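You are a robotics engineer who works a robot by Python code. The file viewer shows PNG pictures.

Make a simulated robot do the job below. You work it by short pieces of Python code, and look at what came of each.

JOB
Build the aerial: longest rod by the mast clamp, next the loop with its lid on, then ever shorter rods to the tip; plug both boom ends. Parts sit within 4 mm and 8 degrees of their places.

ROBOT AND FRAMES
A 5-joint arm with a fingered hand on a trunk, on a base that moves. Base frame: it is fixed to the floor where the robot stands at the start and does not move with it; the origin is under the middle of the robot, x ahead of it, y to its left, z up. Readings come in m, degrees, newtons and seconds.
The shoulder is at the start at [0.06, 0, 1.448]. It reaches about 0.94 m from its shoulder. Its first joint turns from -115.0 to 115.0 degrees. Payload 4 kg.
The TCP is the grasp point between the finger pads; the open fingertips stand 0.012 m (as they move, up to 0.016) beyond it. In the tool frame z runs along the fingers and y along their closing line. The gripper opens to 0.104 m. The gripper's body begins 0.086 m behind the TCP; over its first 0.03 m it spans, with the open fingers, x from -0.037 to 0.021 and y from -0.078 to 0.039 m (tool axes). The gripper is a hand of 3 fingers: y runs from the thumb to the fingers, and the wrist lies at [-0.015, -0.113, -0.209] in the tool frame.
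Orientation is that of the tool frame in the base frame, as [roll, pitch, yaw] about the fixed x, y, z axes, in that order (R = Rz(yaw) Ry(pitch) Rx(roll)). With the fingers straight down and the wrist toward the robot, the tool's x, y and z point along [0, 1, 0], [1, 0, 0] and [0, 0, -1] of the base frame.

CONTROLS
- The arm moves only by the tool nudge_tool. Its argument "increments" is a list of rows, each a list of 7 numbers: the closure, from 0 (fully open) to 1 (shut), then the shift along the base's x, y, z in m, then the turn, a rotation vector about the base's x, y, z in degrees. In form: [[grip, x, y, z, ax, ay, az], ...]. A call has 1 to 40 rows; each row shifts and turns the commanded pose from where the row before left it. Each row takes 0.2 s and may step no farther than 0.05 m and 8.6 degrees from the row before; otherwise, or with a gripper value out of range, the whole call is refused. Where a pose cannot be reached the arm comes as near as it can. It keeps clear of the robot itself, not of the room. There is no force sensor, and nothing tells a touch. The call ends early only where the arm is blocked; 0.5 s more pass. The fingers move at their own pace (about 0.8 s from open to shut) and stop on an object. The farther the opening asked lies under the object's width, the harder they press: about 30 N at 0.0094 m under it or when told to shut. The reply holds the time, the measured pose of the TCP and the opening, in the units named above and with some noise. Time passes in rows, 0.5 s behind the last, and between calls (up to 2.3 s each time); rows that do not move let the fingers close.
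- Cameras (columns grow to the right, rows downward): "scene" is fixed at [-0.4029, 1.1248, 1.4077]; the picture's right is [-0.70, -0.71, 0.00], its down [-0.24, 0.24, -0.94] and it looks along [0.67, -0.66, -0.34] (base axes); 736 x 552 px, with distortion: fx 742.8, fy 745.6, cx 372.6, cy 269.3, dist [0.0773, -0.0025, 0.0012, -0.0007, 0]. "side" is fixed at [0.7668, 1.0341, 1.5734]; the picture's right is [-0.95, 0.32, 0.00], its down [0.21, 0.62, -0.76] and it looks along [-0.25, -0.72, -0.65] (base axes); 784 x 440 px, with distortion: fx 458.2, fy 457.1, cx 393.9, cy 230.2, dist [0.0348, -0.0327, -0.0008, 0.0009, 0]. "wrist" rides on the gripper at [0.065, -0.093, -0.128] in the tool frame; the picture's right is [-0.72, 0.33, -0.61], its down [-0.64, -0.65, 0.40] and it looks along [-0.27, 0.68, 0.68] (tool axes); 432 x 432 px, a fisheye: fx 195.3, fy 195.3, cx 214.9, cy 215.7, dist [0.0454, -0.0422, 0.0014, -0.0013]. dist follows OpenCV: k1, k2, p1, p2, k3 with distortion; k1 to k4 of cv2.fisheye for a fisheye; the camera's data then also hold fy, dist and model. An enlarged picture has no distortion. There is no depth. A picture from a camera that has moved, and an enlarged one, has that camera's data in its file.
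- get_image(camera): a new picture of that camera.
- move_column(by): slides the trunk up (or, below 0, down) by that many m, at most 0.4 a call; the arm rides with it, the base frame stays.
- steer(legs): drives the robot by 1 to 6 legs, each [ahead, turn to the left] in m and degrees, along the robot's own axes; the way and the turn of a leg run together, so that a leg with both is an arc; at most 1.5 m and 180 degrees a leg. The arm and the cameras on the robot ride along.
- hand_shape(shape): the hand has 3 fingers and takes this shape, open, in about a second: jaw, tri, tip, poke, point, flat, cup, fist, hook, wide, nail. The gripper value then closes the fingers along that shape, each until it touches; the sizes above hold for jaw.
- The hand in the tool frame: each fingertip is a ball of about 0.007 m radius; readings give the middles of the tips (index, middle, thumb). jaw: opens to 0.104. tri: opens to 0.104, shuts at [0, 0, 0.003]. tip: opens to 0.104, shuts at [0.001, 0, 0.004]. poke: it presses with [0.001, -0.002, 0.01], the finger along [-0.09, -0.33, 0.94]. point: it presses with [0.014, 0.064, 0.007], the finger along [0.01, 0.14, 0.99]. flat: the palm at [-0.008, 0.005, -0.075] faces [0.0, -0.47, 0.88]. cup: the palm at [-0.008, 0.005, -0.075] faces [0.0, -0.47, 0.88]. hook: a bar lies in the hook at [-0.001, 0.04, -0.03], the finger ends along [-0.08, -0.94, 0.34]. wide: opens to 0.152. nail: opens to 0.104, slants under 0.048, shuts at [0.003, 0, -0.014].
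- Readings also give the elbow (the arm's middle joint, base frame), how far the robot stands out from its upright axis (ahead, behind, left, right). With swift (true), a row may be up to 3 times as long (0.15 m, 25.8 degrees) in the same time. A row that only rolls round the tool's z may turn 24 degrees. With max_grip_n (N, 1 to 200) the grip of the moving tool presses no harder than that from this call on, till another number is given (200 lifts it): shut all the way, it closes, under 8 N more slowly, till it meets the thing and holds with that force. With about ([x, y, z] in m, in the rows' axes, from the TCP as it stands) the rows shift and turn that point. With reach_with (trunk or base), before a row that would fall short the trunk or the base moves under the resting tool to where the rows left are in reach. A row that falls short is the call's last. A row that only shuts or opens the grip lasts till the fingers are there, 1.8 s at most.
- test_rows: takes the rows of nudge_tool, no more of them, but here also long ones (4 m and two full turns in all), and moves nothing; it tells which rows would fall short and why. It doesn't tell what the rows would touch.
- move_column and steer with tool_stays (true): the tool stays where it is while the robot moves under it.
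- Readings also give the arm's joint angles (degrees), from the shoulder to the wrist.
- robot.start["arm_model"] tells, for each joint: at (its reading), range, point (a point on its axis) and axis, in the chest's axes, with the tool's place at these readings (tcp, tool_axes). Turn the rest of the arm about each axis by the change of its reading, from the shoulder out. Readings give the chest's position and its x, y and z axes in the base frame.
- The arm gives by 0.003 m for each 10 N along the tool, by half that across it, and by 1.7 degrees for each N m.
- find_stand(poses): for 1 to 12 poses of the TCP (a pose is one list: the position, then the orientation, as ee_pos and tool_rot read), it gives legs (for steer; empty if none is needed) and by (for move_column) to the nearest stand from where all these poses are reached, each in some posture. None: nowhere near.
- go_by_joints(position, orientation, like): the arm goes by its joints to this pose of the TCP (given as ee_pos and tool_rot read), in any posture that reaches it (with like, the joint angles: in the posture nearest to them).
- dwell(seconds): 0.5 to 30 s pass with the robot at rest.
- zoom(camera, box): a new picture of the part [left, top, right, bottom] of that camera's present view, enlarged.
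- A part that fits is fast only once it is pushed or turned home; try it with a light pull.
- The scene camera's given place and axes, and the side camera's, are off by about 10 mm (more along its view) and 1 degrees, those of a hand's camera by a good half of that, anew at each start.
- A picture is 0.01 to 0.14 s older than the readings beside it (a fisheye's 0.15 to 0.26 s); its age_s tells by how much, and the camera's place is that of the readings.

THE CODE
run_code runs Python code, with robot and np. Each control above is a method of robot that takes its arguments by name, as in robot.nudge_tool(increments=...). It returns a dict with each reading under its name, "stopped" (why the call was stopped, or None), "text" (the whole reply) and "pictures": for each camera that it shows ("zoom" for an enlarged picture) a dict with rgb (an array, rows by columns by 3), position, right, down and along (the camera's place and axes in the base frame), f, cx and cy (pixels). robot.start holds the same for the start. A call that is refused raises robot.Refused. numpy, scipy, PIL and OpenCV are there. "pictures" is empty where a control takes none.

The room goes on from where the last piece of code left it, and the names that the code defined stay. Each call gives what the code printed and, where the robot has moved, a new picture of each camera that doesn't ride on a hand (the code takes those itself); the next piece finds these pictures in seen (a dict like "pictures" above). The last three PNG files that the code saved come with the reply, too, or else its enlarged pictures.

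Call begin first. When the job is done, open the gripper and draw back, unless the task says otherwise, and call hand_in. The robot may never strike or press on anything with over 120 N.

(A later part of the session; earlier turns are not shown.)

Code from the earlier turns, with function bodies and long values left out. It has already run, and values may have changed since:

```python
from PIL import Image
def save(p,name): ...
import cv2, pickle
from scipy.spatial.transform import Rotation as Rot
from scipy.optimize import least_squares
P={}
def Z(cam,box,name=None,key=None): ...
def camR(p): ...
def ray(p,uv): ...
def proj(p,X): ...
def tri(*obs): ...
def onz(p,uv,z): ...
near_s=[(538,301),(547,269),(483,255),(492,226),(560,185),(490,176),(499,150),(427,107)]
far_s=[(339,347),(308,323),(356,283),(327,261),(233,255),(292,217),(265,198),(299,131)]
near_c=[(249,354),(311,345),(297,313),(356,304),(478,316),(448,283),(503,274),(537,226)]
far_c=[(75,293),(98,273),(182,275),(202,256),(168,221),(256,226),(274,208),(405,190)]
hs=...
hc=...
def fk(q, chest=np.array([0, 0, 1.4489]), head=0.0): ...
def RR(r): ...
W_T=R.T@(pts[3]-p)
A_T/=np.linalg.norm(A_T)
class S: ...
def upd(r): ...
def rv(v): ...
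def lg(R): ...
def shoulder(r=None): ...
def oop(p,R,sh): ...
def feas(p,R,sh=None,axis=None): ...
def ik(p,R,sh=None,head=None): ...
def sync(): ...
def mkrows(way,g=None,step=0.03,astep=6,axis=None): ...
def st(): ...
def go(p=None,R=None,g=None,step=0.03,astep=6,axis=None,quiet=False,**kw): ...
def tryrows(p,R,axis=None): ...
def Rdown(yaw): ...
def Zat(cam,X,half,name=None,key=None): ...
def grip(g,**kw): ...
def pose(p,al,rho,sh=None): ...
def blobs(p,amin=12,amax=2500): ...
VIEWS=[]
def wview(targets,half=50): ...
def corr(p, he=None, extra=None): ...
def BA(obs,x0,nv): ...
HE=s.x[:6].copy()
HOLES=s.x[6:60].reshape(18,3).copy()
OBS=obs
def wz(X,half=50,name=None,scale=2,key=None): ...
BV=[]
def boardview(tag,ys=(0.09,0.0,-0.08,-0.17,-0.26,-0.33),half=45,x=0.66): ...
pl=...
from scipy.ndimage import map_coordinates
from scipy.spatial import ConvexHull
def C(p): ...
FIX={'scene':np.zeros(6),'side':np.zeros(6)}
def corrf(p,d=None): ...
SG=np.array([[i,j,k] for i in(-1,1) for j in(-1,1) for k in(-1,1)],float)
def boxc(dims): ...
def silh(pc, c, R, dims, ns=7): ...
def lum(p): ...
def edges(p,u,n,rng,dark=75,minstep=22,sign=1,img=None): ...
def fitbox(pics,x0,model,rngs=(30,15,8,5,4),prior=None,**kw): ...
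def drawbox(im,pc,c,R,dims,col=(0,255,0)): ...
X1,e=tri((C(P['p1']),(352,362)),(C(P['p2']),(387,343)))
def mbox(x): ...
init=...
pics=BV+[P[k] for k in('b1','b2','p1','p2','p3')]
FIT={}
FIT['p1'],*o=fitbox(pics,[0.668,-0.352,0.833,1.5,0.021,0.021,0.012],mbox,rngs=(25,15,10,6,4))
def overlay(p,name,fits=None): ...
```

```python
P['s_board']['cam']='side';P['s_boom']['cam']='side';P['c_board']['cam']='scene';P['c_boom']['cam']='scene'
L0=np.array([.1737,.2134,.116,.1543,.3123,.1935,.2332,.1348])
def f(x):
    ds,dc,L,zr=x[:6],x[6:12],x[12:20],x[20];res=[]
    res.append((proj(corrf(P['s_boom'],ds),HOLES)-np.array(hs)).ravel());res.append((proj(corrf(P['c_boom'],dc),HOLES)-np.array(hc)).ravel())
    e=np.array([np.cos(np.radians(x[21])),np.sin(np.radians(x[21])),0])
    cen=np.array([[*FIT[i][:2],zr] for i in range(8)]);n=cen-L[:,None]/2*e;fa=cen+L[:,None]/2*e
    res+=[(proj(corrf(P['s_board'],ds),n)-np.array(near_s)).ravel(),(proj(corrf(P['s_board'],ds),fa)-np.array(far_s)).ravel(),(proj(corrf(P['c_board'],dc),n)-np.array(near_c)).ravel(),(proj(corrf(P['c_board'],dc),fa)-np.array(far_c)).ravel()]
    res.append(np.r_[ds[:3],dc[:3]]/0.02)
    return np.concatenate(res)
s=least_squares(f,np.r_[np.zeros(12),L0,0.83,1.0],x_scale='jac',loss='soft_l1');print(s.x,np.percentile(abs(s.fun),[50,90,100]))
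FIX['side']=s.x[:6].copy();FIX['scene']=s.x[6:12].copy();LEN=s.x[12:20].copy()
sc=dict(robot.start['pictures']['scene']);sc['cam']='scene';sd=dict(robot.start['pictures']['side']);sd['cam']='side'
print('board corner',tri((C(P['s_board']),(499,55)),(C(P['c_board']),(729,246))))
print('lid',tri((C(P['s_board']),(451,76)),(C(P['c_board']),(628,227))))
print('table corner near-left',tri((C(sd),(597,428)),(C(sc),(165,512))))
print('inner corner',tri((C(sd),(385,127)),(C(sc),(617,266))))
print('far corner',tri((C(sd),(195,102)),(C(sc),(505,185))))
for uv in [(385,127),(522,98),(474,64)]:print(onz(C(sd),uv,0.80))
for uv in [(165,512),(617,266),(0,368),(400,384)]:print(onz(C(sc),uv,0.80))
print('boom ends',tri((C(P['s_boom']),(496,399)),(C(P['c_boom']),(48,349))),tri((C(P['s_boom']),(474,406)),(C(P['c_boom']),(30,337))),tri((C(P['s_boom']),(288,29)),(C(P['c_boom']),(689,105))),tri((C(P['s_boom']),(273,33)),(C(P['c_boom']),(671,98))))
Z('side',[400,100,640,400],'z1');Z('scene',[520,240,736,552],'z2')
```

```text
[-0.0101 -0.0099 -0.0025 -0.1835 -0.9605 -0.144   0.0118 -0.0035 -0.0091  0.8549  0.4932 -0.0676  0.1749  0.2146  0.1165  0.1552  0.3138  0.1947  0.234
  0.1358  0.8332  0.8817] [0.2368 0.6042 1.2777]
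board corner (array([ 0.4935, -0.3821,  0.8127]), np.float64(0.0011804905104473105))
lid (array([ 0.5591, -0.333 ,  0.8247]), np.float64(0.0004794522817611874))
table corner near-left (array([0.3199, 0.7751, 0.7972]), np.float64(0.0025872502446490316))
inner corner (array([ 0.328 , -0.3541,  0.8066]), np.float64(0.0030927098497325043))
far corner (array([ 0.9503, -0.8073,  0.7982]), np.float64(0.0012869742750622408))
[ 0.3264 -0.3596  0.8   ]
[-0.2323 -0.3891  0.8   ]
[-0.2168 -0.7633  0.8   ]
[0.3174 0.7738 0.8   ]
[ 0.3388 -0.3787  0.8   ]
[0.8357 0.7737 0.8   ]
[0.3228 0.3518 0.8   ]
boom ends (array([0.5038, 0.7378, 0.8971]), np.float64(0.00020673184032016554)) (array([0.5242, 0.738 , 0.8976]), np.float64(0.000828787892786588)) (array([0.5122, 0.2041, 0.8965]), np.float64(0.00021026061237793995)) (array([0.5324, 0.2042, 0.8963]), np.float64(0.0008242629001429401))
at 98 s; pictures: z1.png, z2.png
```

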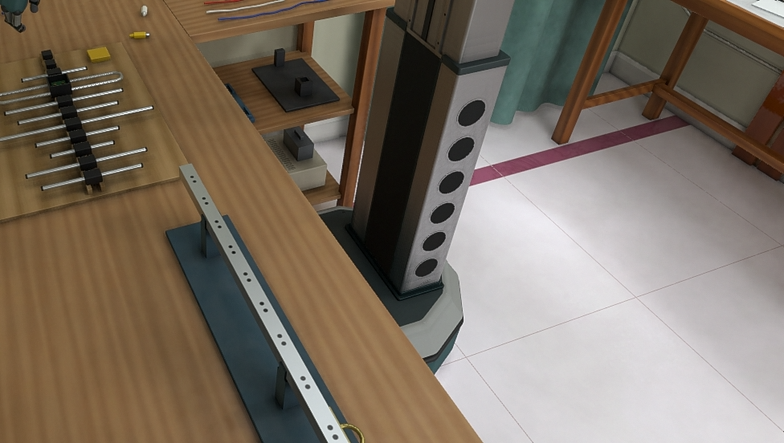

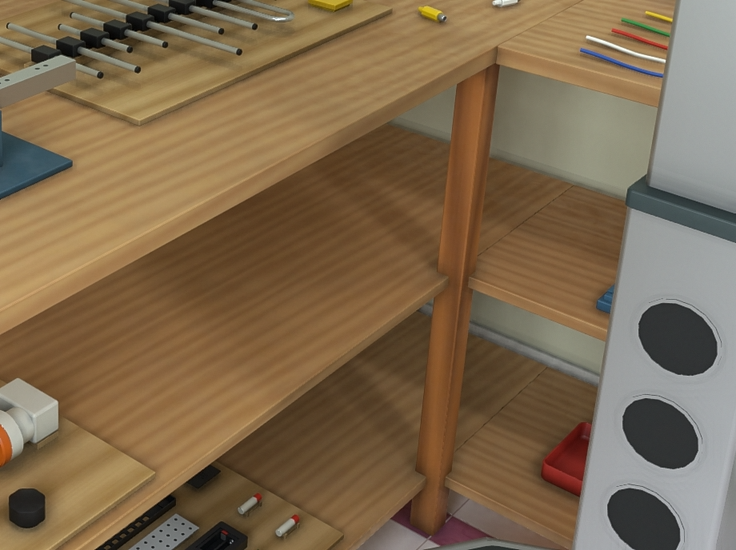

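```python
def sat(p):
    if 'Sat' not in p:
        a=np.asarray(p['rgb']).astype(np.float32);p['Sat']=cv2.GaussianBlur(255*(a.max(2)-a.min(2))/(a.max(2)+10),(0,0),1.0)
    return p['Sat']
def cylpts(pc,c,e,r,ts,sg):
    X=c+ts[:,None]*e;v=X-pc['position'];n=np.cross(v,e);n/=np.linalg.norm(n,axis=1)[:,None];return X+sg[:,None]*n*r
def fitcyl(pics,x0,model,ts,rngs=(15,8,5),prior=None):
    x=np.array(x0,float);pcs=[C(p) for p in pics];sg=np.r_[np.ones(len(ts)),-np.ones(len(ts))];ts=np.r_[ts,ts]
    for rng in rngs:
        c,e,r=model(x);data=[]
        for p,pc in zip(pics,pcs):
            if (c-pc['position'])@pc['along']<0.02:continue
            u=proj(pc,cylpts(pc,c,e,r,ts,sg));u0=proj(pc,c+ts[:,None]*e);n=u-u0;n/=np.linalg.norm(n,axis=1)[:,None]
            ed,ok=edges(p,u,n,rng,dark=70,minstep=30,img=sat(p))
            if ok.sum()>6:data.append((pc,ts[ok],sg[ok],n[ok],ed[ok]))
        def f(x):
            c,e,r=model(x);rr=[((proj(pc,cylpts(pc,c,e,r,t,s_))-ed)*n).sum(1) for pc,t,s_,n,ed in data]
            if prior is not None:rr.append(prior(x))
            return np.concatenate(rr)
        s=least_squares(f,x,loss='cauchy',f_scale=max(rng/4,1),x_scale='jac');x=s.x
    return x,len(data),float(np.median(abs(s.fun))),len(s.fun)
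for k in range(8):
    m=lambda x:(np.array([FIT[k][0],x[0],x[1]]),rv([0,0,x[2]])@np.array([1,0,0.]),x[3])
    ts=np.r_[-np.linspace(0.02,0.05,8),np.linspace(0.02,0.05,8)]
    print(k,fitcyl(pics,[FIT[k][1],0.831,1,0.004],m,ts))
for sgn in(-1,1):
    m=lambda x:(np.array([FIT['loop'][0],x[0],x[1]]),rv([0,0,x[2]])@np.array([1,0,0.]),x[3])
    print(fitcyl(pics,[FIT['loop'][1]+sgn*0.016,0.831,1,0.0035],m,np.r_[-np.linspace(0.03,0.06,8),np.linspace(0.03,0.06,8)]))
V=VIEWS[9]['full'];im=cv2.resize(np.array(V['rgb']),None,fx=3,fy=3,interpolation=cv2.INTER_CUBIC)
for rr,col in((0.286,(255,0,0)),(0.326,(0,255,0))):
    for z in (0.05,0.2):
        for u in proj(corr(V),np.array([[rr*np.cos(a),rr*np.sin(a),z] for a in np.radians(np.arange(0,360,5))])):cv2.circle(im,(int(u[0]*3+1),int(u[1]*3+1)),1,col,-1)
Image.fromarray(cv2.resize(im[:520,:700],None,fx=1.5,fy=1.5)).save('o1.png')
z=Z('side',[440,200,620,380]);im=np.array(z['rgb']).copy()
for rr,col in((0.286,(255,0,0)),(0.326,(0,255,0))):
    for zz in (0.05,0.2):
        for u in proj(C(z),np.array([[rr*np.cos(a),rr*np.sin(a),zz] for a in np.radians(np.arange(0,360,5))])):cv2.circle(im,(int(u[0]),int(u[1])),1,col,-1)
Image.fromarray(im).save('o2.png')
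```

```text
0 (array([0.1042, 0.828 , 0.72  , 0.0037]), 9, 0.9106630193704126, 220)
1 (array([0.0623, 0.8268, 0.8386, 0.004 ]), 10, 0.7537310199309641, 275)
2 (array([0.0185, 0.8309, 0.0585, 0.0041]), 14, 1.8009622083775443, 322)
3 (array([-0.0229,  0.8275,  0.8907,  0.004 ]), 14, 0.9023318922238135, 381)
4 (array([-0.065 ,  0.8311,  0.8767,  0.0035]), 16, 1.997133574176973, 334)
5 (array([-0.1065,  0.8314,  0.799 ,  0.0038]), 18, 1.4062073874535197, 397)
6 (array([-0.1483,  0.8293,  0.9239,  0.0039]), 11, 0.6893030811189717, 304)
7 (array([-0.2602,  0.8326,  0.8143,  0.0039]), 19, 1.2383133827223127, 436)
(array([-0.2205,  0.8321,  0.8815,  0.0035]), 18, 1.797586504719392, 439)
(array([-0.1887,  0.8327,  0.9567,  0.0034]), 22, 2.300881218559206, 474)
at 98 s; pictures: o1.png, o2.png
```

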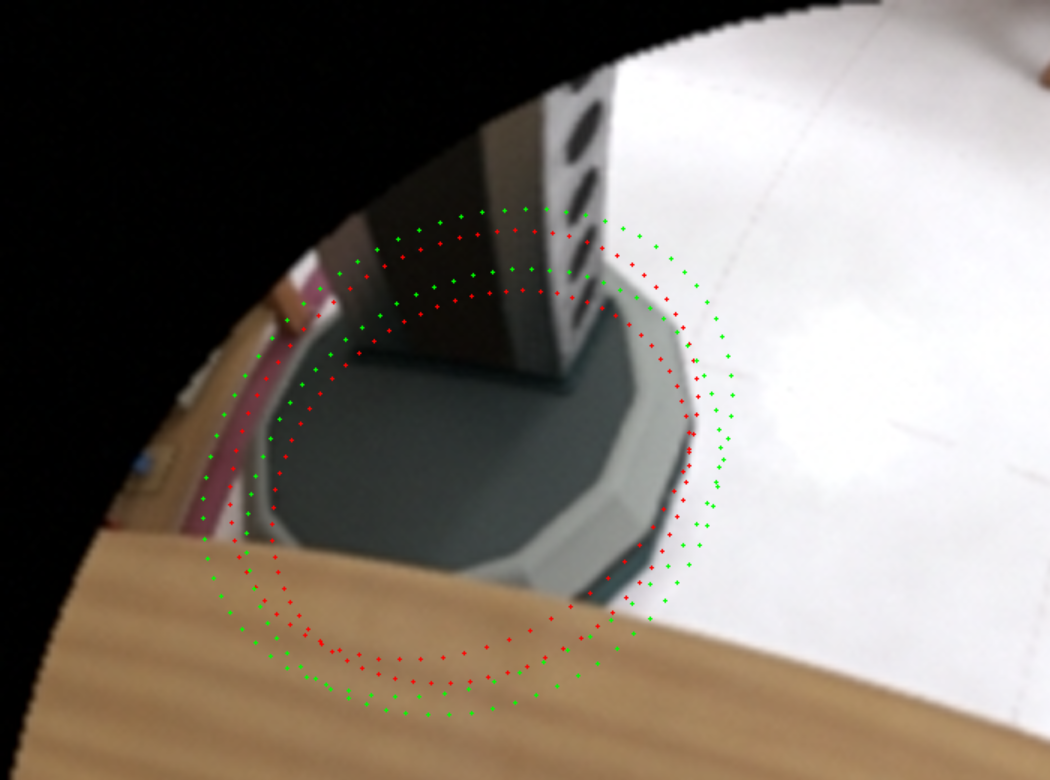

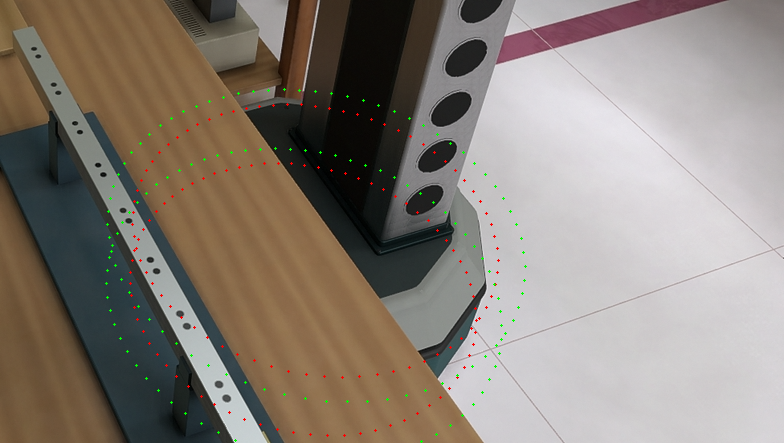

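```python
for k,t in(('b1','A'),('b2','A'),('p1','C'),('p3','C'),('p2','D')):P[k]['tag']=t
tags='ABCDEFGH';nv=len(VIEWS)+len(tags)
def unpack(x):
    d=dict(he=x[:6],hb=x[6:9],hyaw=x[9],hs=x[10:19],hp=x[19],bxy=x[20:42].reshape(11,2),yaw=x[42],zb=x[43],bd=x[44:47],ld=x[47:50],pd=x[50:53],zr=x[53],rr=x[54],ex=x[55:].reshape(-1,6));return d
keys=list(range(8))+['loop','p0','p1']
def holes(d):
    e=rv([0,0,d['hyaw']])@np.array([0,1.,0]);return np.array([d['hb']+e*(s_+k*d['hp']/2) for s_ in d['hs'] for k in(1,-1)])
def part(d,i):
    dims=d['bd'] if i<8 else d['ld'] if i==8 else d['pd'];return np.array([*d['bxy'][i],d['zb']+dims[2]/2]),rv([0,0,d['yaw']]),dims
hcn=(HOLES[0::2]+HOLES[1::2])/2
x=np.r_[HE,hcn[0],1.0,hcn[:,1]-hcn[0,1],0.012,np.array([FIT[k][:2] for k in keys]).ravel(),0.9,0.822,[.029,.021,.016],[.042,.044,.026],[.0208,.0208,.012],0.830,0.004,np.zeros(nv*6)]
groups={}
for vi,z,k,b in OBS: groups.setdefault(id(z),[vi,z,[],[]]);groups[id(z)][2].append(k);groups[id(z)][3].append(b)
ts0=np.r_[-np.linspace(0.02,0.05,5),np.linspace(0.02,0.05,5)];sg0=np.r_[np.ones(10),-np.ones(10)];ts0=np.r_[ts0,ts0]
for rng in(10,6,4):
    d=unpack(x);data=[]
    for p in pics:
        vi=len(VIEWS)+tags.index(p['tag']);pc=corr(p,d['he'],d['ex'][vi]);bx=[];cy=[]
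        for i in range(11):
            c,R,dims=part(d,i);uc=proj(pc,c)[0]
            if not(0<uc[0]<864 and 0<uc[1]<864) or (c-pc['position'])@pc['along']<0:continue
            s_,n=silh(pc,c,R,dims)
            if len(s_)==0:continue
            e,ok=edges(p,proj(pc,c+(s_*dims/2)@R.T),n,rng)
            if ok.mean()>0.45:bx.append((i,s_[ok],n[ok],e[ok]))
            if i<8:
                cc=np.array([c[0],c[1],d['zr']]);u=proj(pc,cylpts(pc,cc,R[:,0],d['rr'],ts0,sg0));n=u-proj(pc,cc+ts0[:,None]*R[:,0]);n/=np.linalg.norm(n,axis=1)[:,None]
                e,ok=edges(p,u,n,rng,dark=70,minstep=30,img=sat(p))
                if ok.sum()>8:cy.append((i,ts0[ok],sg0[ok],n[ok],e[ok]))
        if bx or cy:data.append((p,vi,bx,cy))
    def f(x):
        d=unpack(x);H=holes(d);res=[];parts=[part(d,i) for i in range(11)]
        for vi,z,ks,bs in groups.values(): res.append((proj(corr(z,d['he'],d['ex'][vi]),H[ks])-np.array(bs)).ravel()/0.5)
        for p,vi,bx,cy in data:
            pc=corr(p,d['he'],d['ex'][vi]);X=[];N=[];E=[]
            for i,s_,n,e in bx:
                c,R,dims=parts[i];X.append(c+(s_*dims/2)@R.T);N.append(n);E.append(e)
            for i,t,s_,n,e in cy:
                c,R,dims=parts[i];X.append(cylpts(pc,np.array([c[0],c[1],d['zr']]),R[:,0],d['rr'],t,s_));N.append(n);E.append(e)
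            res.append(((proj(pc,np.vstack(X))-np.vstack(E))*np.vstack(N)).sum(1)/2.5)
        res=np.concatenate(res);res=np.sign(res)*np.sqrt(np.log1p(res**2))
        return np.r_[res,(d['ex'][:,:3]/0.0005).ravel(),(d['ex'][:,3:]/0.1).ravel(),d['hs'][0]*1e4]
    s=least_squares(f,x,x_scale='jac',max_nfev=8);x=s.x;print(rng,s.cost,len(s.fun))
d=unpack(x)
for k,v in d.items():
    print(k,v*[1e3,1e3,1e3,1,1,1] if k=='ex' else v)
```

```text
10 1104.580598246352 6328
6 632.5529103345795 5971
4 438.9848589319931 5661
he [-0.0018 -0.0026 -0.0098 -0.1876  0.1417 -0.3525]
hb [0.5147 0.705  0.8921]
hyaw 1.0379806449667213
hs [-0.     -0.067  -0.132  -0.187  -0.2421 -0.2971 -0.3522 -0.4073 -0.4625]
hp 0.011982111490361411
bxy [[ 0.6607  0.1032]
 [ 0.6613  0.0612]
 [ 0.662   0.0193]
 [ 0.6627 -0.0228]
 [ 0.6634 -0.0647]
 [ 0.6641 -0.1067]
 [ 0.6648 -0.1486]
 [ 0.6667 -0.2608]
 [ 0.6666 -0.2048]
 [ 0.6676 -0.3086]
 [ 0.6683 -0.3527]]
yaw 0.9687356888447594
zb 0.8200006074535523
bd [0.029  0.0206 0.0156]
ld [0.0428 0.0442 0.0247]
pd [0.0207 0.0209 0.0115]
zr 0.8281580344133497
rr 0.0039030981512726192
ex [[ 0.1092 -0.0594  0.0818  0.0216 -0.0263 -0.0937]
 [ 0.4027  0.3163 -0.5613  0.01   -0.0458 -0.04  ]
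 [-0.2761  0.3285 -0.7311  0.015   0.0638  0.0213]
 [ 0.0098 -0.0559 -0.0463 -0.1015 -0.0045 -0.0342]
 [ 0.3451 -0.577   0.0557 -0.0869 -0.0692 -0.0025]
 [ 0.334  -0.3455  0.6569  0.0243 -0.0252 -0.0488]
 [ 0.2942 -0.0002 -0.8751 -0.0799 -0.0479  0.0086]
 [-0.7516  0.3611 -0.3604  0.0103  0.1472  0.064 ]
 [-0.3352 -0.7139  0.5882  0.0055  0.0279  0.0063]
 [ 0.3644  0.9826 -0.1502  0.06   -0.0587  0.0752]
 [-0.2439 -0.2009  1.0971  0.0942  0.0094  0.0957]
 [-0.2517 -0.0354  0.2448  0.0264  0.038   0.0736]
 [ 0.2163 -0.4401 -0.3824  0.0164 -0.0419 -0.0343]
 [-0.1306  0.332  -0.7868  0.0863 -0.0072  0.1207]
 [ 0.4525 -0.0602  0.7467 -0.0649  0.1316 -0.0316]
 [-0.2687  0.2114  0.2338  0.0149  0.039   0.0562]
 [-0.1258  0.1047  0.0204  0.0901  0.0977 -0.0365]
 [-0.1024  0.5548 -0.288  -0.0309  0.0527  0.0513]
 [ 0.1051 -0.4118 -0.1941 -0.016   0.0131 -0.072 ]
 [-0.144  -0.2923  0.6509  0.0482 -0.0079 -0.0571]]
at 98 s; pictures: none, as the robot has not moved
```

```python
D=d;HE=d['he'].copy();HOLES=holes(d);STN=(HOLES[0::2]+HOLES[1::2])/2;BYAW=d['hyaw'];RYAW=d['yaw'];ZB=d['zb']
PXY={k:d['bxy'][i].copy() for i,k in enumerate(keys)}
def f(x):
    ds,dc,L=x[:6],x[6:12],x[12:20];res=[]
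    res.append((proj(corrf(P['s_boom'],ds),HOLES)-np.array(hs)).ravel());res.append((proj(corrf(P['c_boom'],dc),HOLES)-np.array(hc)).ravel())
    e=rv([0,0,RYAW])[:,0]
    cen=np.array([[*PXY[i],0.8281] for i in range(8)]);n=cen-L[:,None]/2*e;fa=cen+L[:,None]/2*e
    res+=[(proj(corrf(P['s_board'],ds),n)-np.array(near_s)).ravel(),(proj(corrf(P['s_board'],ds),fa)-np.array(far_s)).ravel(),(proj(corrf(P['c_board'],dc),n)-np.array(near_c)).ravel(),(proj(corrf(P['c_board'],dc),fa)-np.array(far_c)).ravel()]
    res.append(np.r_[ds[:3],dc[:3]]/0.02)
    return np.concatenate(res)
s=least_squares(f,np.r_[np.zeros(12),L0],x_scale='jac',loss='soft_l1');print(s.x,np.percentile(abs(s.fun),[50,90,100]))
FIX['side']=s.x[:6].copy();FIX['scene']=s.x[6:12].copy();LEN=s.x[12:20].copy()
print('boom ends',tri((C(P['s_boom']),(496,399)),(C(P['c_boom']),(48,349))),tri((C(P['s_boom']),(474,406)),(C(P['c_boom']),(30,337))),tri((C(P['s_boom']),(288,29)),(C(P['c_boom']),(689,105))),tri((C(P['s_boom']),(273,33)),(C(P['c_boom']),(671,98))))
print('lid',tri((C(P['s_board']),(451,76)),(C(P['c_board']),(628,227))));print('board corner',tri((C(P['s_board']),(499,55)),(C(P['c_board']),(729,246))))
def tipsw(r=None):
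    r=r or S.r;return np.array(r['ee_pos'])+np.array(r['fingertips'])@RR(r).T
def drawtips(p,im,r=None,rad=0.007):
    pc=C(p)
    for X in tipsw(r):
        u=proj(pc,X)[0];rr=pc['f']*rad/((X-pc['position'])@pc['along']);cv2.circle(im,(int(u[0]*8),int(u[1]*8)),int(rr*8),(255,0,0),1,cv2.LINE_AA,3)
def show(p,name,boxes=(),tips=True,pts=()):
    im=np.array(p['rgb']).copy()
    if tips:drawtips(p,im)
    for c,R,dm in boxes:drawbox(im,C(p),c,R,dm)
    for X in pts:
        u=proj(C(p),X)[0]
        if np.abs(u).max()<5000:cv2.drawMarker(im,(int(round(u[0])),int(round(u[1]))),(0,255,255),cv2.MARKER_CROSS,9,1)
    if name:Image.fromarray(im).save(name+'.png')
    return im
def fz(cam,X,half,key=None):
    pc=dict(robot.start['pictures'][cam]);pc['cam']=cam
    u,v=proj(corrf(pc),np.array(X,float))[0];H,W=pc['rgb'].shape[:2];hw=half;hh=half*H/W
    u=np.clip(u,hw,W-hw);v=np.clip(v,hh,H-hh)
    return Z(cam,[round(u-hw),round(v-hh),round(u+hw),round(v+hh)],None,key)
go(*pose([0.55,0.25,1.0],37,0));upd(robot.dwell(seconds=0.5))
show(wz(S.p,45),'o1');show(fz('scene',S.p,62),'o2');show(fz('side',S.p,66),'o3')
```

```text
[-0.001  -0.0061  0.0034  0.1183 -0.6812 -0.3758  0.0008  0.0008 -0.0057  0.9741  0.5752  0.1209  0.1765  0.2166  0.1176  0.1566  0.3165  0.1964  0.236
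  0.1368] [0.2753 0.704  1.2773]
boom ends (array([0.5043, 0.7416, 0.8922]), np.float64(2.445062518473266e-05)) (array([0.525 , 0.7418, 0.8926]), np.float64(0.0007030711948854356)) (array([0.512 , 0.2039, 0.892 ]), np.float64(0.000153062335940726)) (array([0.5325, 0.2039, 0.8918]), np.float64(0.0007585521029405623))
lid (array([ 0.5577, -0.3328,  0.82  ]), np.float64(0.00020981961327864472))
board corner (array([ 0.4915, -0.3816,  0.8082]), np.float64(0.0008665971207239036))
t 102.5 pos [0.5492, 0.2531, 1.0025] err mm [-0.8  3.1  2.5] rot err [0.  0.2 0.2] gap 0.0304 q [-25.7, 66.2, 0.0, 101.6, 0.0, -24.6, 0.3] base [-0.0007, -0.0007, -0.0] chest z 1.4471
at 103 s; pictures: scene, side, o1.png, o2.png, o3.png
```

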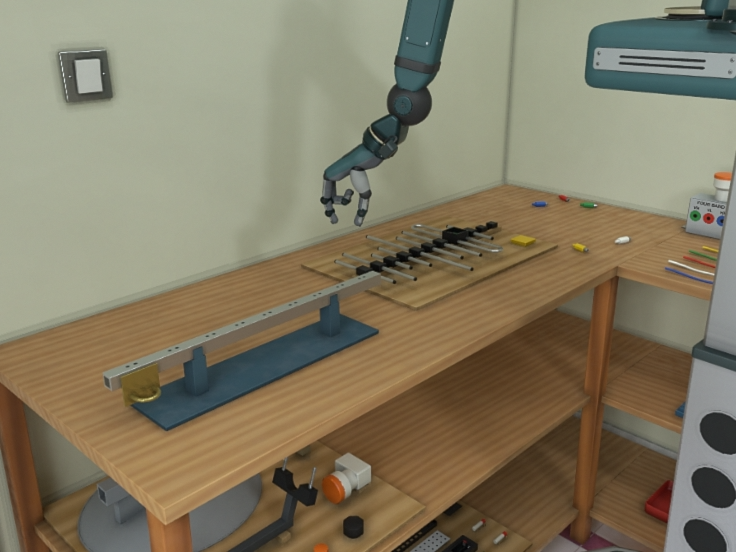

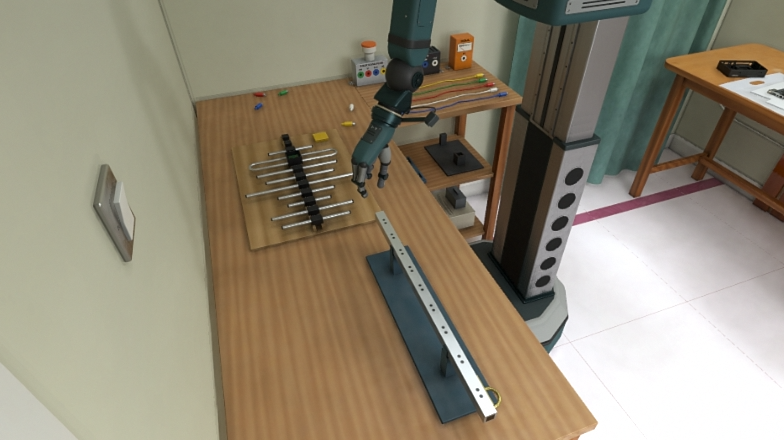

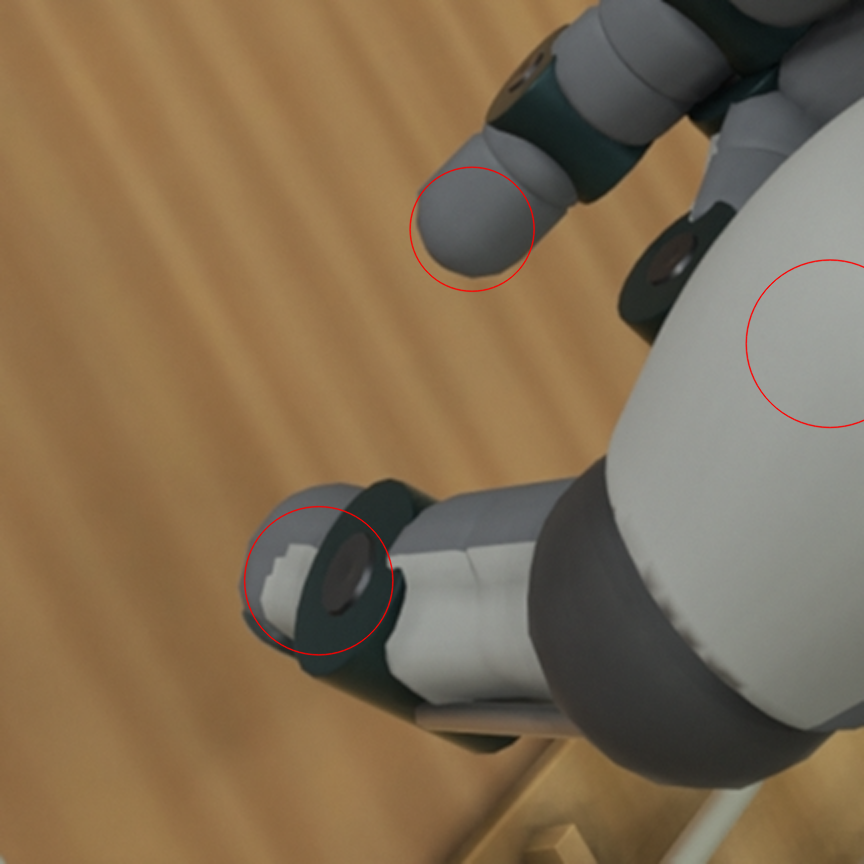

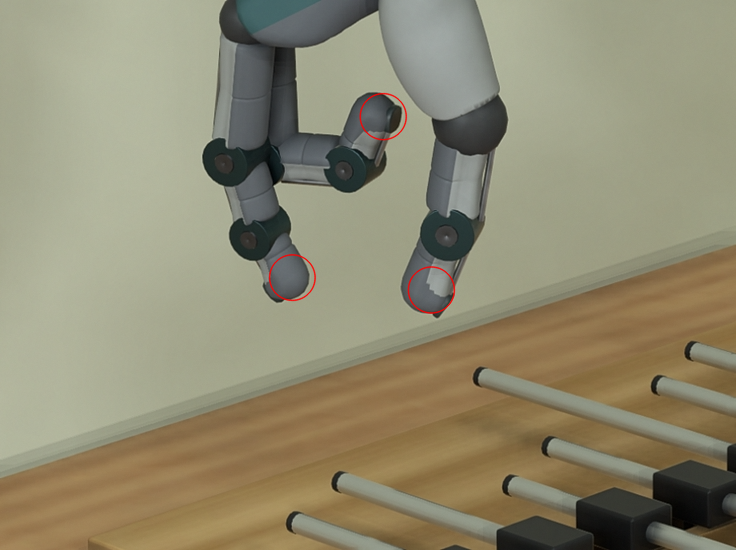

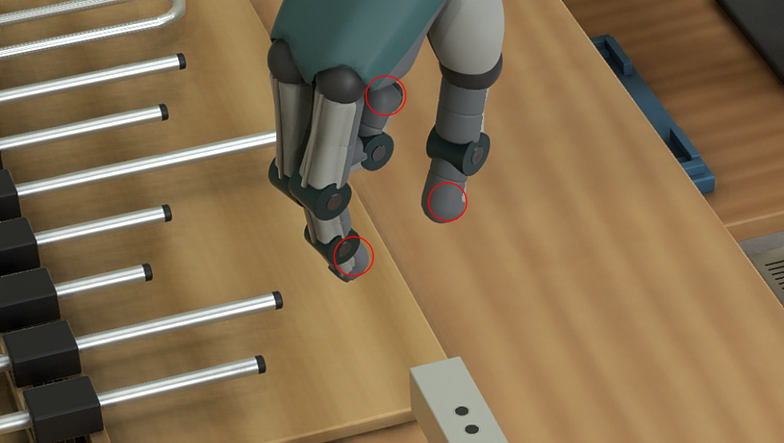

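```python
def avg(n=3):
    ps=[np.array(S.r['ee_pos'])];Rs=[RR(S.r)];cs=[shoulder()];ts=[S.r['fingertips']]
    for i in range(n):
        upd(robot.dwell(seconds=0.5));ps.append(np.array(S.r['ee_pos']));Rs.append(RR(S.r));cs.append(shoulder());ts.append(S.r['fingertips'])
    S.m=np.mean(ps,0);S.mR=Rot.from_matrix(Rs).mean().as_matrix();S.sh=np.mean(cs,0);S.tips=np.mean(ts,0)
    return S.m,S.mR
def resync(n=2):
    m,R=avg(n);S.p=m.copy();S.R=feas(m,R,S.sh)
def steer(legs):
    r=upd(robot.steer(legs=legs));resync();print('base',r['robot x, y, heading'],'tcp',S.p);return r
resync()
go(*pose([0.33,0.50,1.08],37,0))
steer([[-0.01,0]])
steer([[0,-89]])
print(S.r['text'])
```

```text
t 106.8 pos [0.3298, 0.4989, 1.0782] err mm [-0.2 -1.1 -1.8] rot err [ 0.  -0.  -0.2] gap 0.0304 q [-60.0, 55.4, 0.0, 105.3, 0.0, -17.6, 0.1] base [-0.0007, -0.0007, -0.0] chest z 1.4472
base [-0.0096, -0.0013, -0.2] tcp [0.3178 0.4993 1.0783]
base [-0.016, 0.0002, -89.2] tcp [ 0.4931 -0.3221  1.0797]
clock: 114.3
ee_pos: [0.4932, -0.322, 1.0797]
tool_rot: [179.8, -0.1, 60.7]
finger_gap: 0.0304
shape: tip
fingertips: [[-0.0003, 0.0232, 0.0039], [-0.0095, -0.0042, -0.047], [0.0003, -0.0227, 0.0032]]
joint angles: [-60.1, 55.3, 0.0, 105.4, 0.0, -17.7, 0.2]
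elbow: [0.2518, -0.2077, 1.6122]
trunk travel left (down, up): [-0.961, 0.029]
robot x, y, heading: [-0.016, 0.0002, -89.1]
stands out: [0.37, 0.286, 0.546, 0.326]
chest position: [-0.0088, -0.0007, 1.4484]
chest axes: [[0.014, -0.9999, 0.0], [0.9999, 0.014, -0.0002], [0.0002, 0.0, 1.0]]
at 114 s; pictures: scene, side
```

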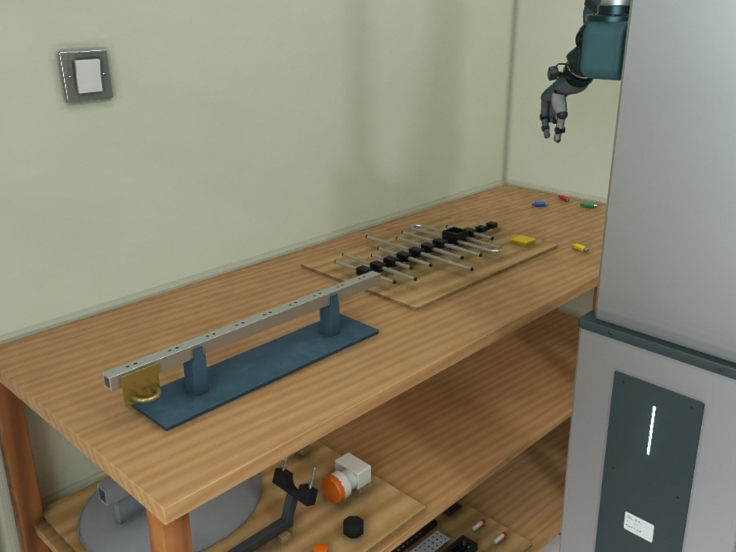

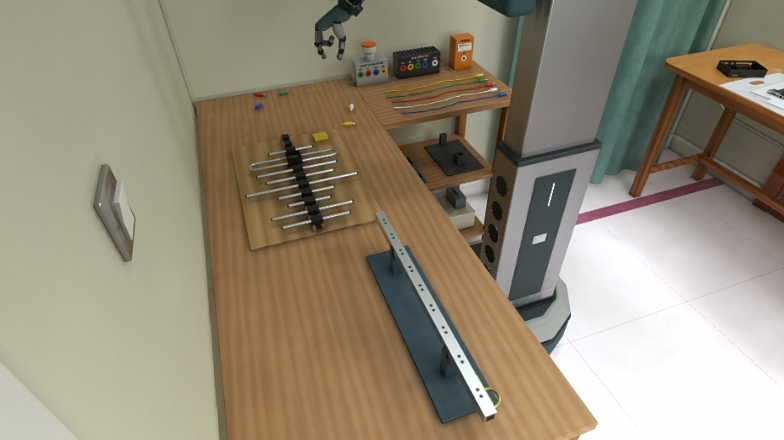

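```python
DIAG=26.8
def stand_dist(p,R):
    h=np.radians(S.r['robot x, y, heading'][2]);u=np.array([np.cos(h),np.sin(h),0]);sh=S.sh
    w=p+R@W_T;a=(R@A_T)[:2];n=np.array([-a[1],a[0]])
    return float(n@(w-sh)[:2]/(n@u[:2]))
def drive_for(p,R,tol=0.008):
    for i in range(3):
        t=stand_dist(p,R)
        if abs(t)<tol:break
        h=S.r['robot x, y, heading'][2]
        steer([[float(np.clip(t,-1.4,1.4)),0]])
    print('stand error',round(stand_dist(p,R),4))
Rg=Rdown(RYAW-DIAG)
pk=np.array([*PXY[4],0.8281+0.0035])
print(stand_dist(pk,Rg))
go(*pose([0.55,-0.30,1.2],37,0),quiet=True)
upd(robot.move_column(by=-0.22));resync();st()
drive_for(pk,Rg)
print(ik(pk,feas(pk,Rg)),ik(pk+[0,0,0.06],feas(pk,Rg)));print(tryrows(pk+[0,0,0.06],Rg))
print(S.r['text'])
```

```text
-0.30657721556014383
t 120.5 pos [0.55, -0.3009, 0.9824] err mm [ 0.   0.  -0.2] rot err [ 0.1 -0.   0. ] gap 0.0304 q [-64.5, 42.2, 0.0, 101.6, 0.0, -0.7, 0.0] base [-0.016, 0.0002, -89.1] chest z 1.2285
base [-0.0147, 0.3066, -89.1] tcp [0.5462 0.0084 0.9812]
stand error 0.0019
(array([-63.1,  80.8,  50.4,  11.8,  -0.1]), 0.0, 0.66) (array([-63.1,  72.2,  57.1,  13.7,  -0.1]), 0.0, 0.645)
every row is in reach
fingertips at the last pose, as now bent (base frame): [[0.684, -0.074, 0.888], [0.655, -0.07, 0.939], [0.642, -0.054, 0.889]]
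clock: 123.6
ee_pos: [0.5462, 0.0086, 0.981]
tool_rot: [-179.9, 0.0, 65.4]
finger_gap: 0.0304
shape: tip
fingertips: [[-0.0003, 0.0232, 0.0039], [-0.0095, -0.0042, -0.047], [0.0003, -0.0227, 0.0032]]
joint angles: [-64.5, 42.2, 0.0, 101.7, 0.0, -0.8, -0.1]
elbow: [0.2182, 0.1427, 1.4563]
trunk travel left (down, up): [-0.742, 0.248]
robot x, y, heading: [-0.0147, 0.3065, -89.1]
stands out: [0.347, 0.286, 0.603, 0.326]
chest position: [-0.0147, 0.3085, 1.2288]
chest axes: [[0.0158, -0.9999, 0.0], [0.9999, 0.0158, -0.0002], [0.0002, 0.0, 1.0]]
at 124 s; pictures: scene, side
```

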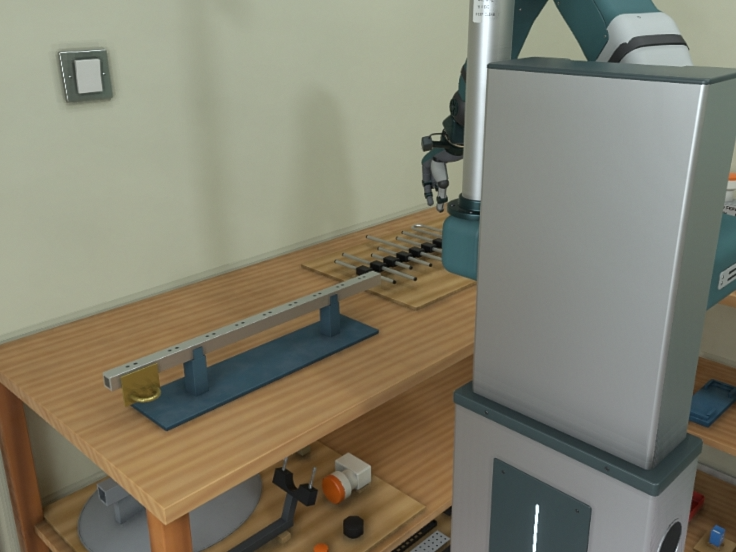

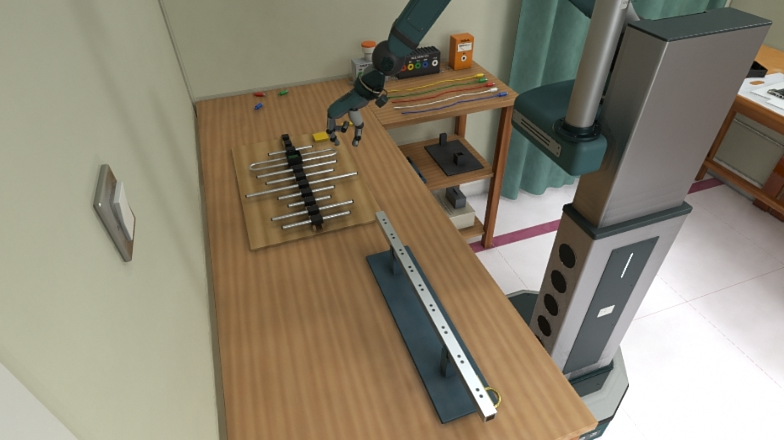

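```python
BD=np.array([0.029,0.0206,0.0156]);LD=np.array([0.0428,0.0442,0.0247]);PD=np.array([0.0208,0.0208,0.0115])
def fine(p,R,tol=0.0005,n=3,axis=None,**kw):
    p=np.array(p,float)
    for i in range(n):
        go(p,R,quiet=True,axis=axis,**kw);resync(2)
        if np.linalg.norm(S.m-p)<tol:break
    print('fine: err mm',((S.m-p)*1000).round(1),'rot vs wish',lg(S.mR@R.T).round(1),'gap',S.r['finger_gap'],'t',S.r['clock'])
def locate(pics,c0,R0,dims,rngs=(25,12,6,4),sig=(0.01,0.01,0.0005,3)):
    m=lambda x:(c0+x[:3],rv([0,0,x[3]])@R0,dims)
    return fitbox(pics,np.zeros(4),m,rngs=rngs,prior=lambda x:x/np.array(sig))
go(pk+[0,0,0.08],Rg,g=0.5,quiet=True)
fine(pk+[0,0,0.03],Rg);print(S.tips)
a=wz([*PXY[4],0.83],45);b=fz('side',[*PXY[4],0.84],66)
bx=[(np.array([*PXY[k],ZB+BD[2]/2]),rv([0,0,RYAW]),BD) for k in(2,3,4,5)]
for k in(2,3,4,5):print(k,locate([a],np.array([*PXY[k],ZB+BD[2]/2]),rv([0,0,RYAW]),BD) if k>2 else '')
show(a,'o1',bx);show(b,'o2',bx)
```

```text
fine: err mm [ 0.7 -0.3 -0.1] rot vs wish [-0.1  0.   0. ] gap 0.0514 t 130.8
[[ 0.0002  0.0329  0.0035]
 [-0.0095 -0.0042 -0.047 ]
 [-0.0001 -0.0333  0.0026]]
2 
3 (array([ 0.0006,  0.0013,  0.0012, -0.1729]), 1, 0.35549385911777953, 40)
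4 (array([0.0009, 0.0009, 0.0004, 0.2963]), 1, 0.2844835303490287, 42)
5 (array([-0.,  0., -0., -0.]), 0, 1.1760957346855517e-19, 4)
at 131 s; pictures: scene, side, o1.png, o2.png
```

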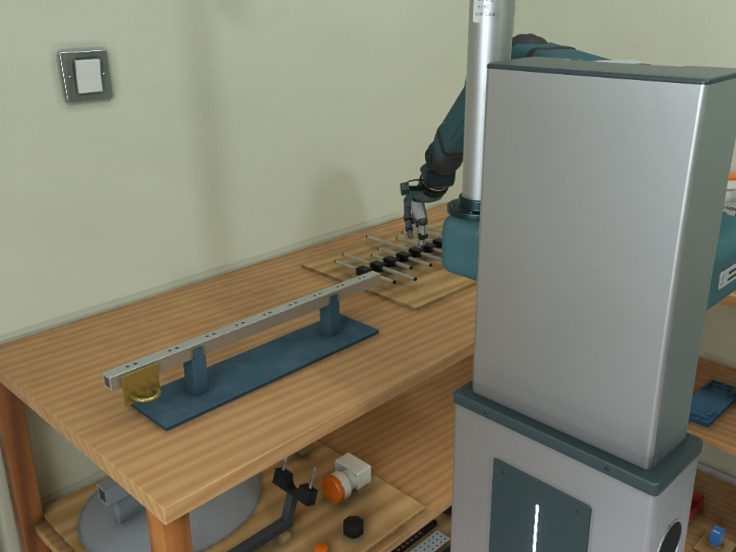

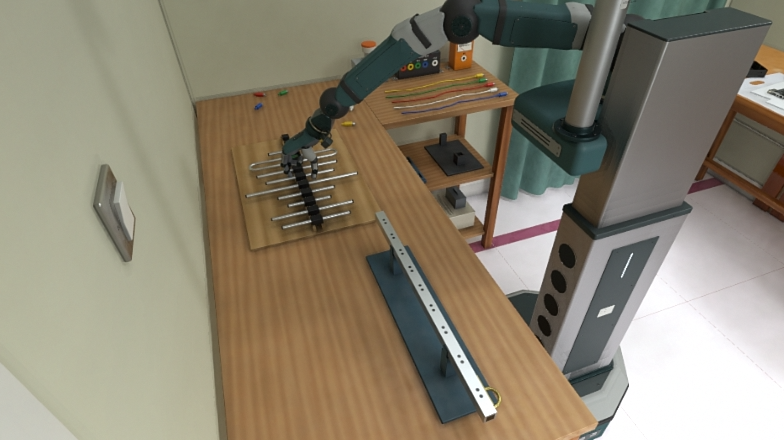

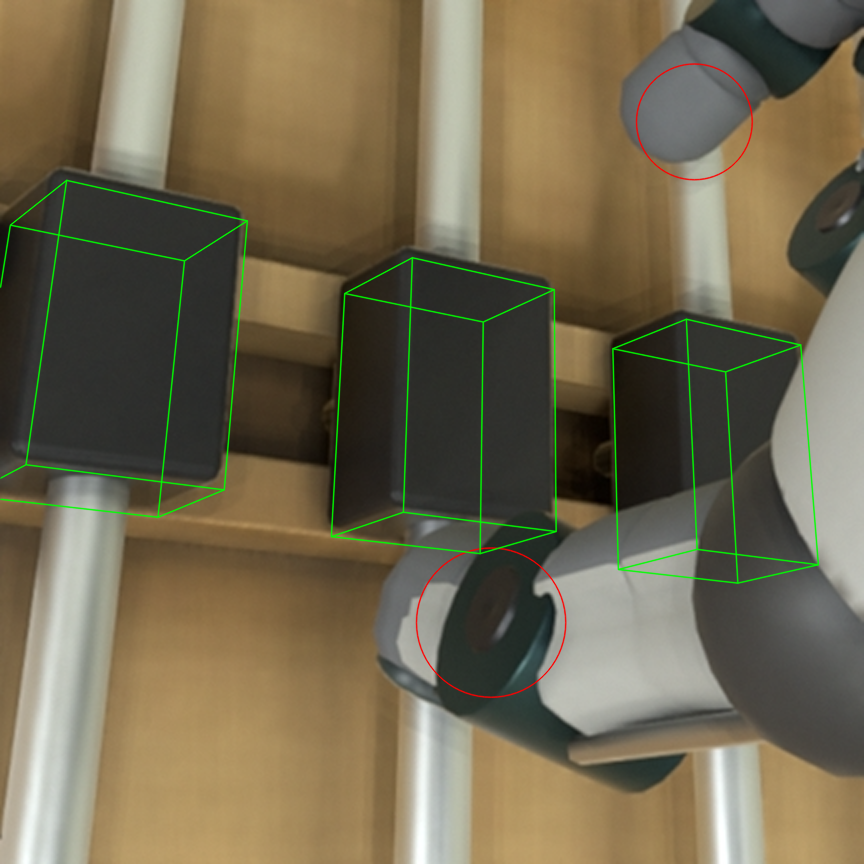

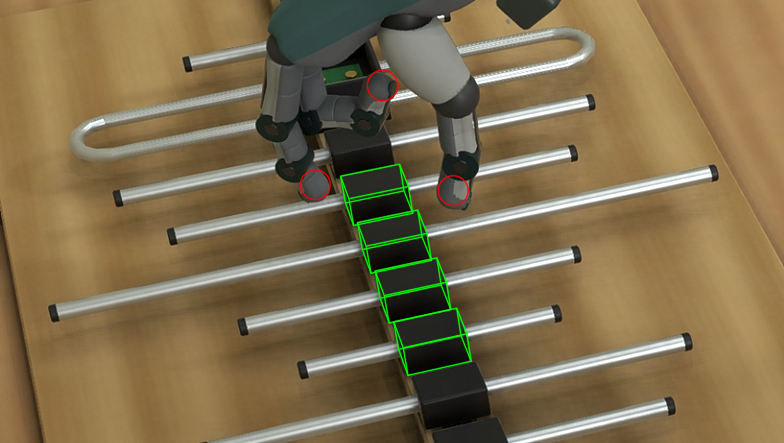

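```python
for i in range(5):
    upd(robot.dwell(seconds=0.5));full=robot.get_image(camera='wrist')['pictures']['wrist'];R=RR(S.r)
    print(R.T@(full['position']-S.r['ee_pos']),(camR(full)@R).ravel()[[0,1,2,6,7,8]],S.r['ee_pos'],S.r['tool_rot'],S.r['fingertips'])
a=wz(S.p,45);show(a,'o1',bx)
b=fz('scene',S.p,62);show(b,'o2',bx)
```

```text
[ 0.0676 -0.0919 -0.1292] [-0.7188  0.3286 -0.6126 -0.2679  0.6822  0.6803] [0.6641, -0.065, 0.8615] [-180.0, 0.1, 64.2] [[0.0002, 0.0329, 0.0035], [-0.0095, -0.0042, -0.047], [-0.0001, -0.0333, 0.0026]]
[ 0.0676 -0.0919 -0.1291] [-0.7189  0.3286 -0.6126 -0.2679  0.6822  0.6803] [0.6641, -0.065, 0.8616] [-180.0, 0.1, 64.2] [[0.0002, 0.0329, 0.0035], [-0.0095, -0.0042, -0.047], [-0.0001, -0.0333, 0.0026]]
[ 0.0676 -0.0919 -0.1292] [-0.7189  0.3286 -0.6126 -0.2679  0.6822  0.6803] [0.6641, -0.065, 0.8615] [-180.0, 0.1, 64.2] [[0.0002, 0.0329, 0.0035], [-0.0095, -0.0042, -0.047], [-0.0001, -0.0333, 0.0026]]
[ 0.0676 -0.0919 -0.1292] [-0.7189  0.3286 -0.6126 -0.2679  0.6822  0.6803] [0.6641, -0.065, 0.8615] [-180.0, 0.1, 64.2] [[0.0002, 0.0329, 0.0035], [-0.0095, -0.0042, -0.047], [-0.0001, -0.0333, 0.0026]]
[ 0.0676 -0.0918 -0.1292] [-0.7189  0.3286 -0.6126 -0.2679  0.6822  0.6803] [0.6641, -0.065, 0.8615] [-180.0, 0.1, 64.2] [[0.0002, 0.0329, 0.0035], [-0.0095, -0.0042, -0.047], [-0.0001, -0.0333, 0.0026]]
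at 133 s; pictures: scene, side, o1.png, o2.png
```

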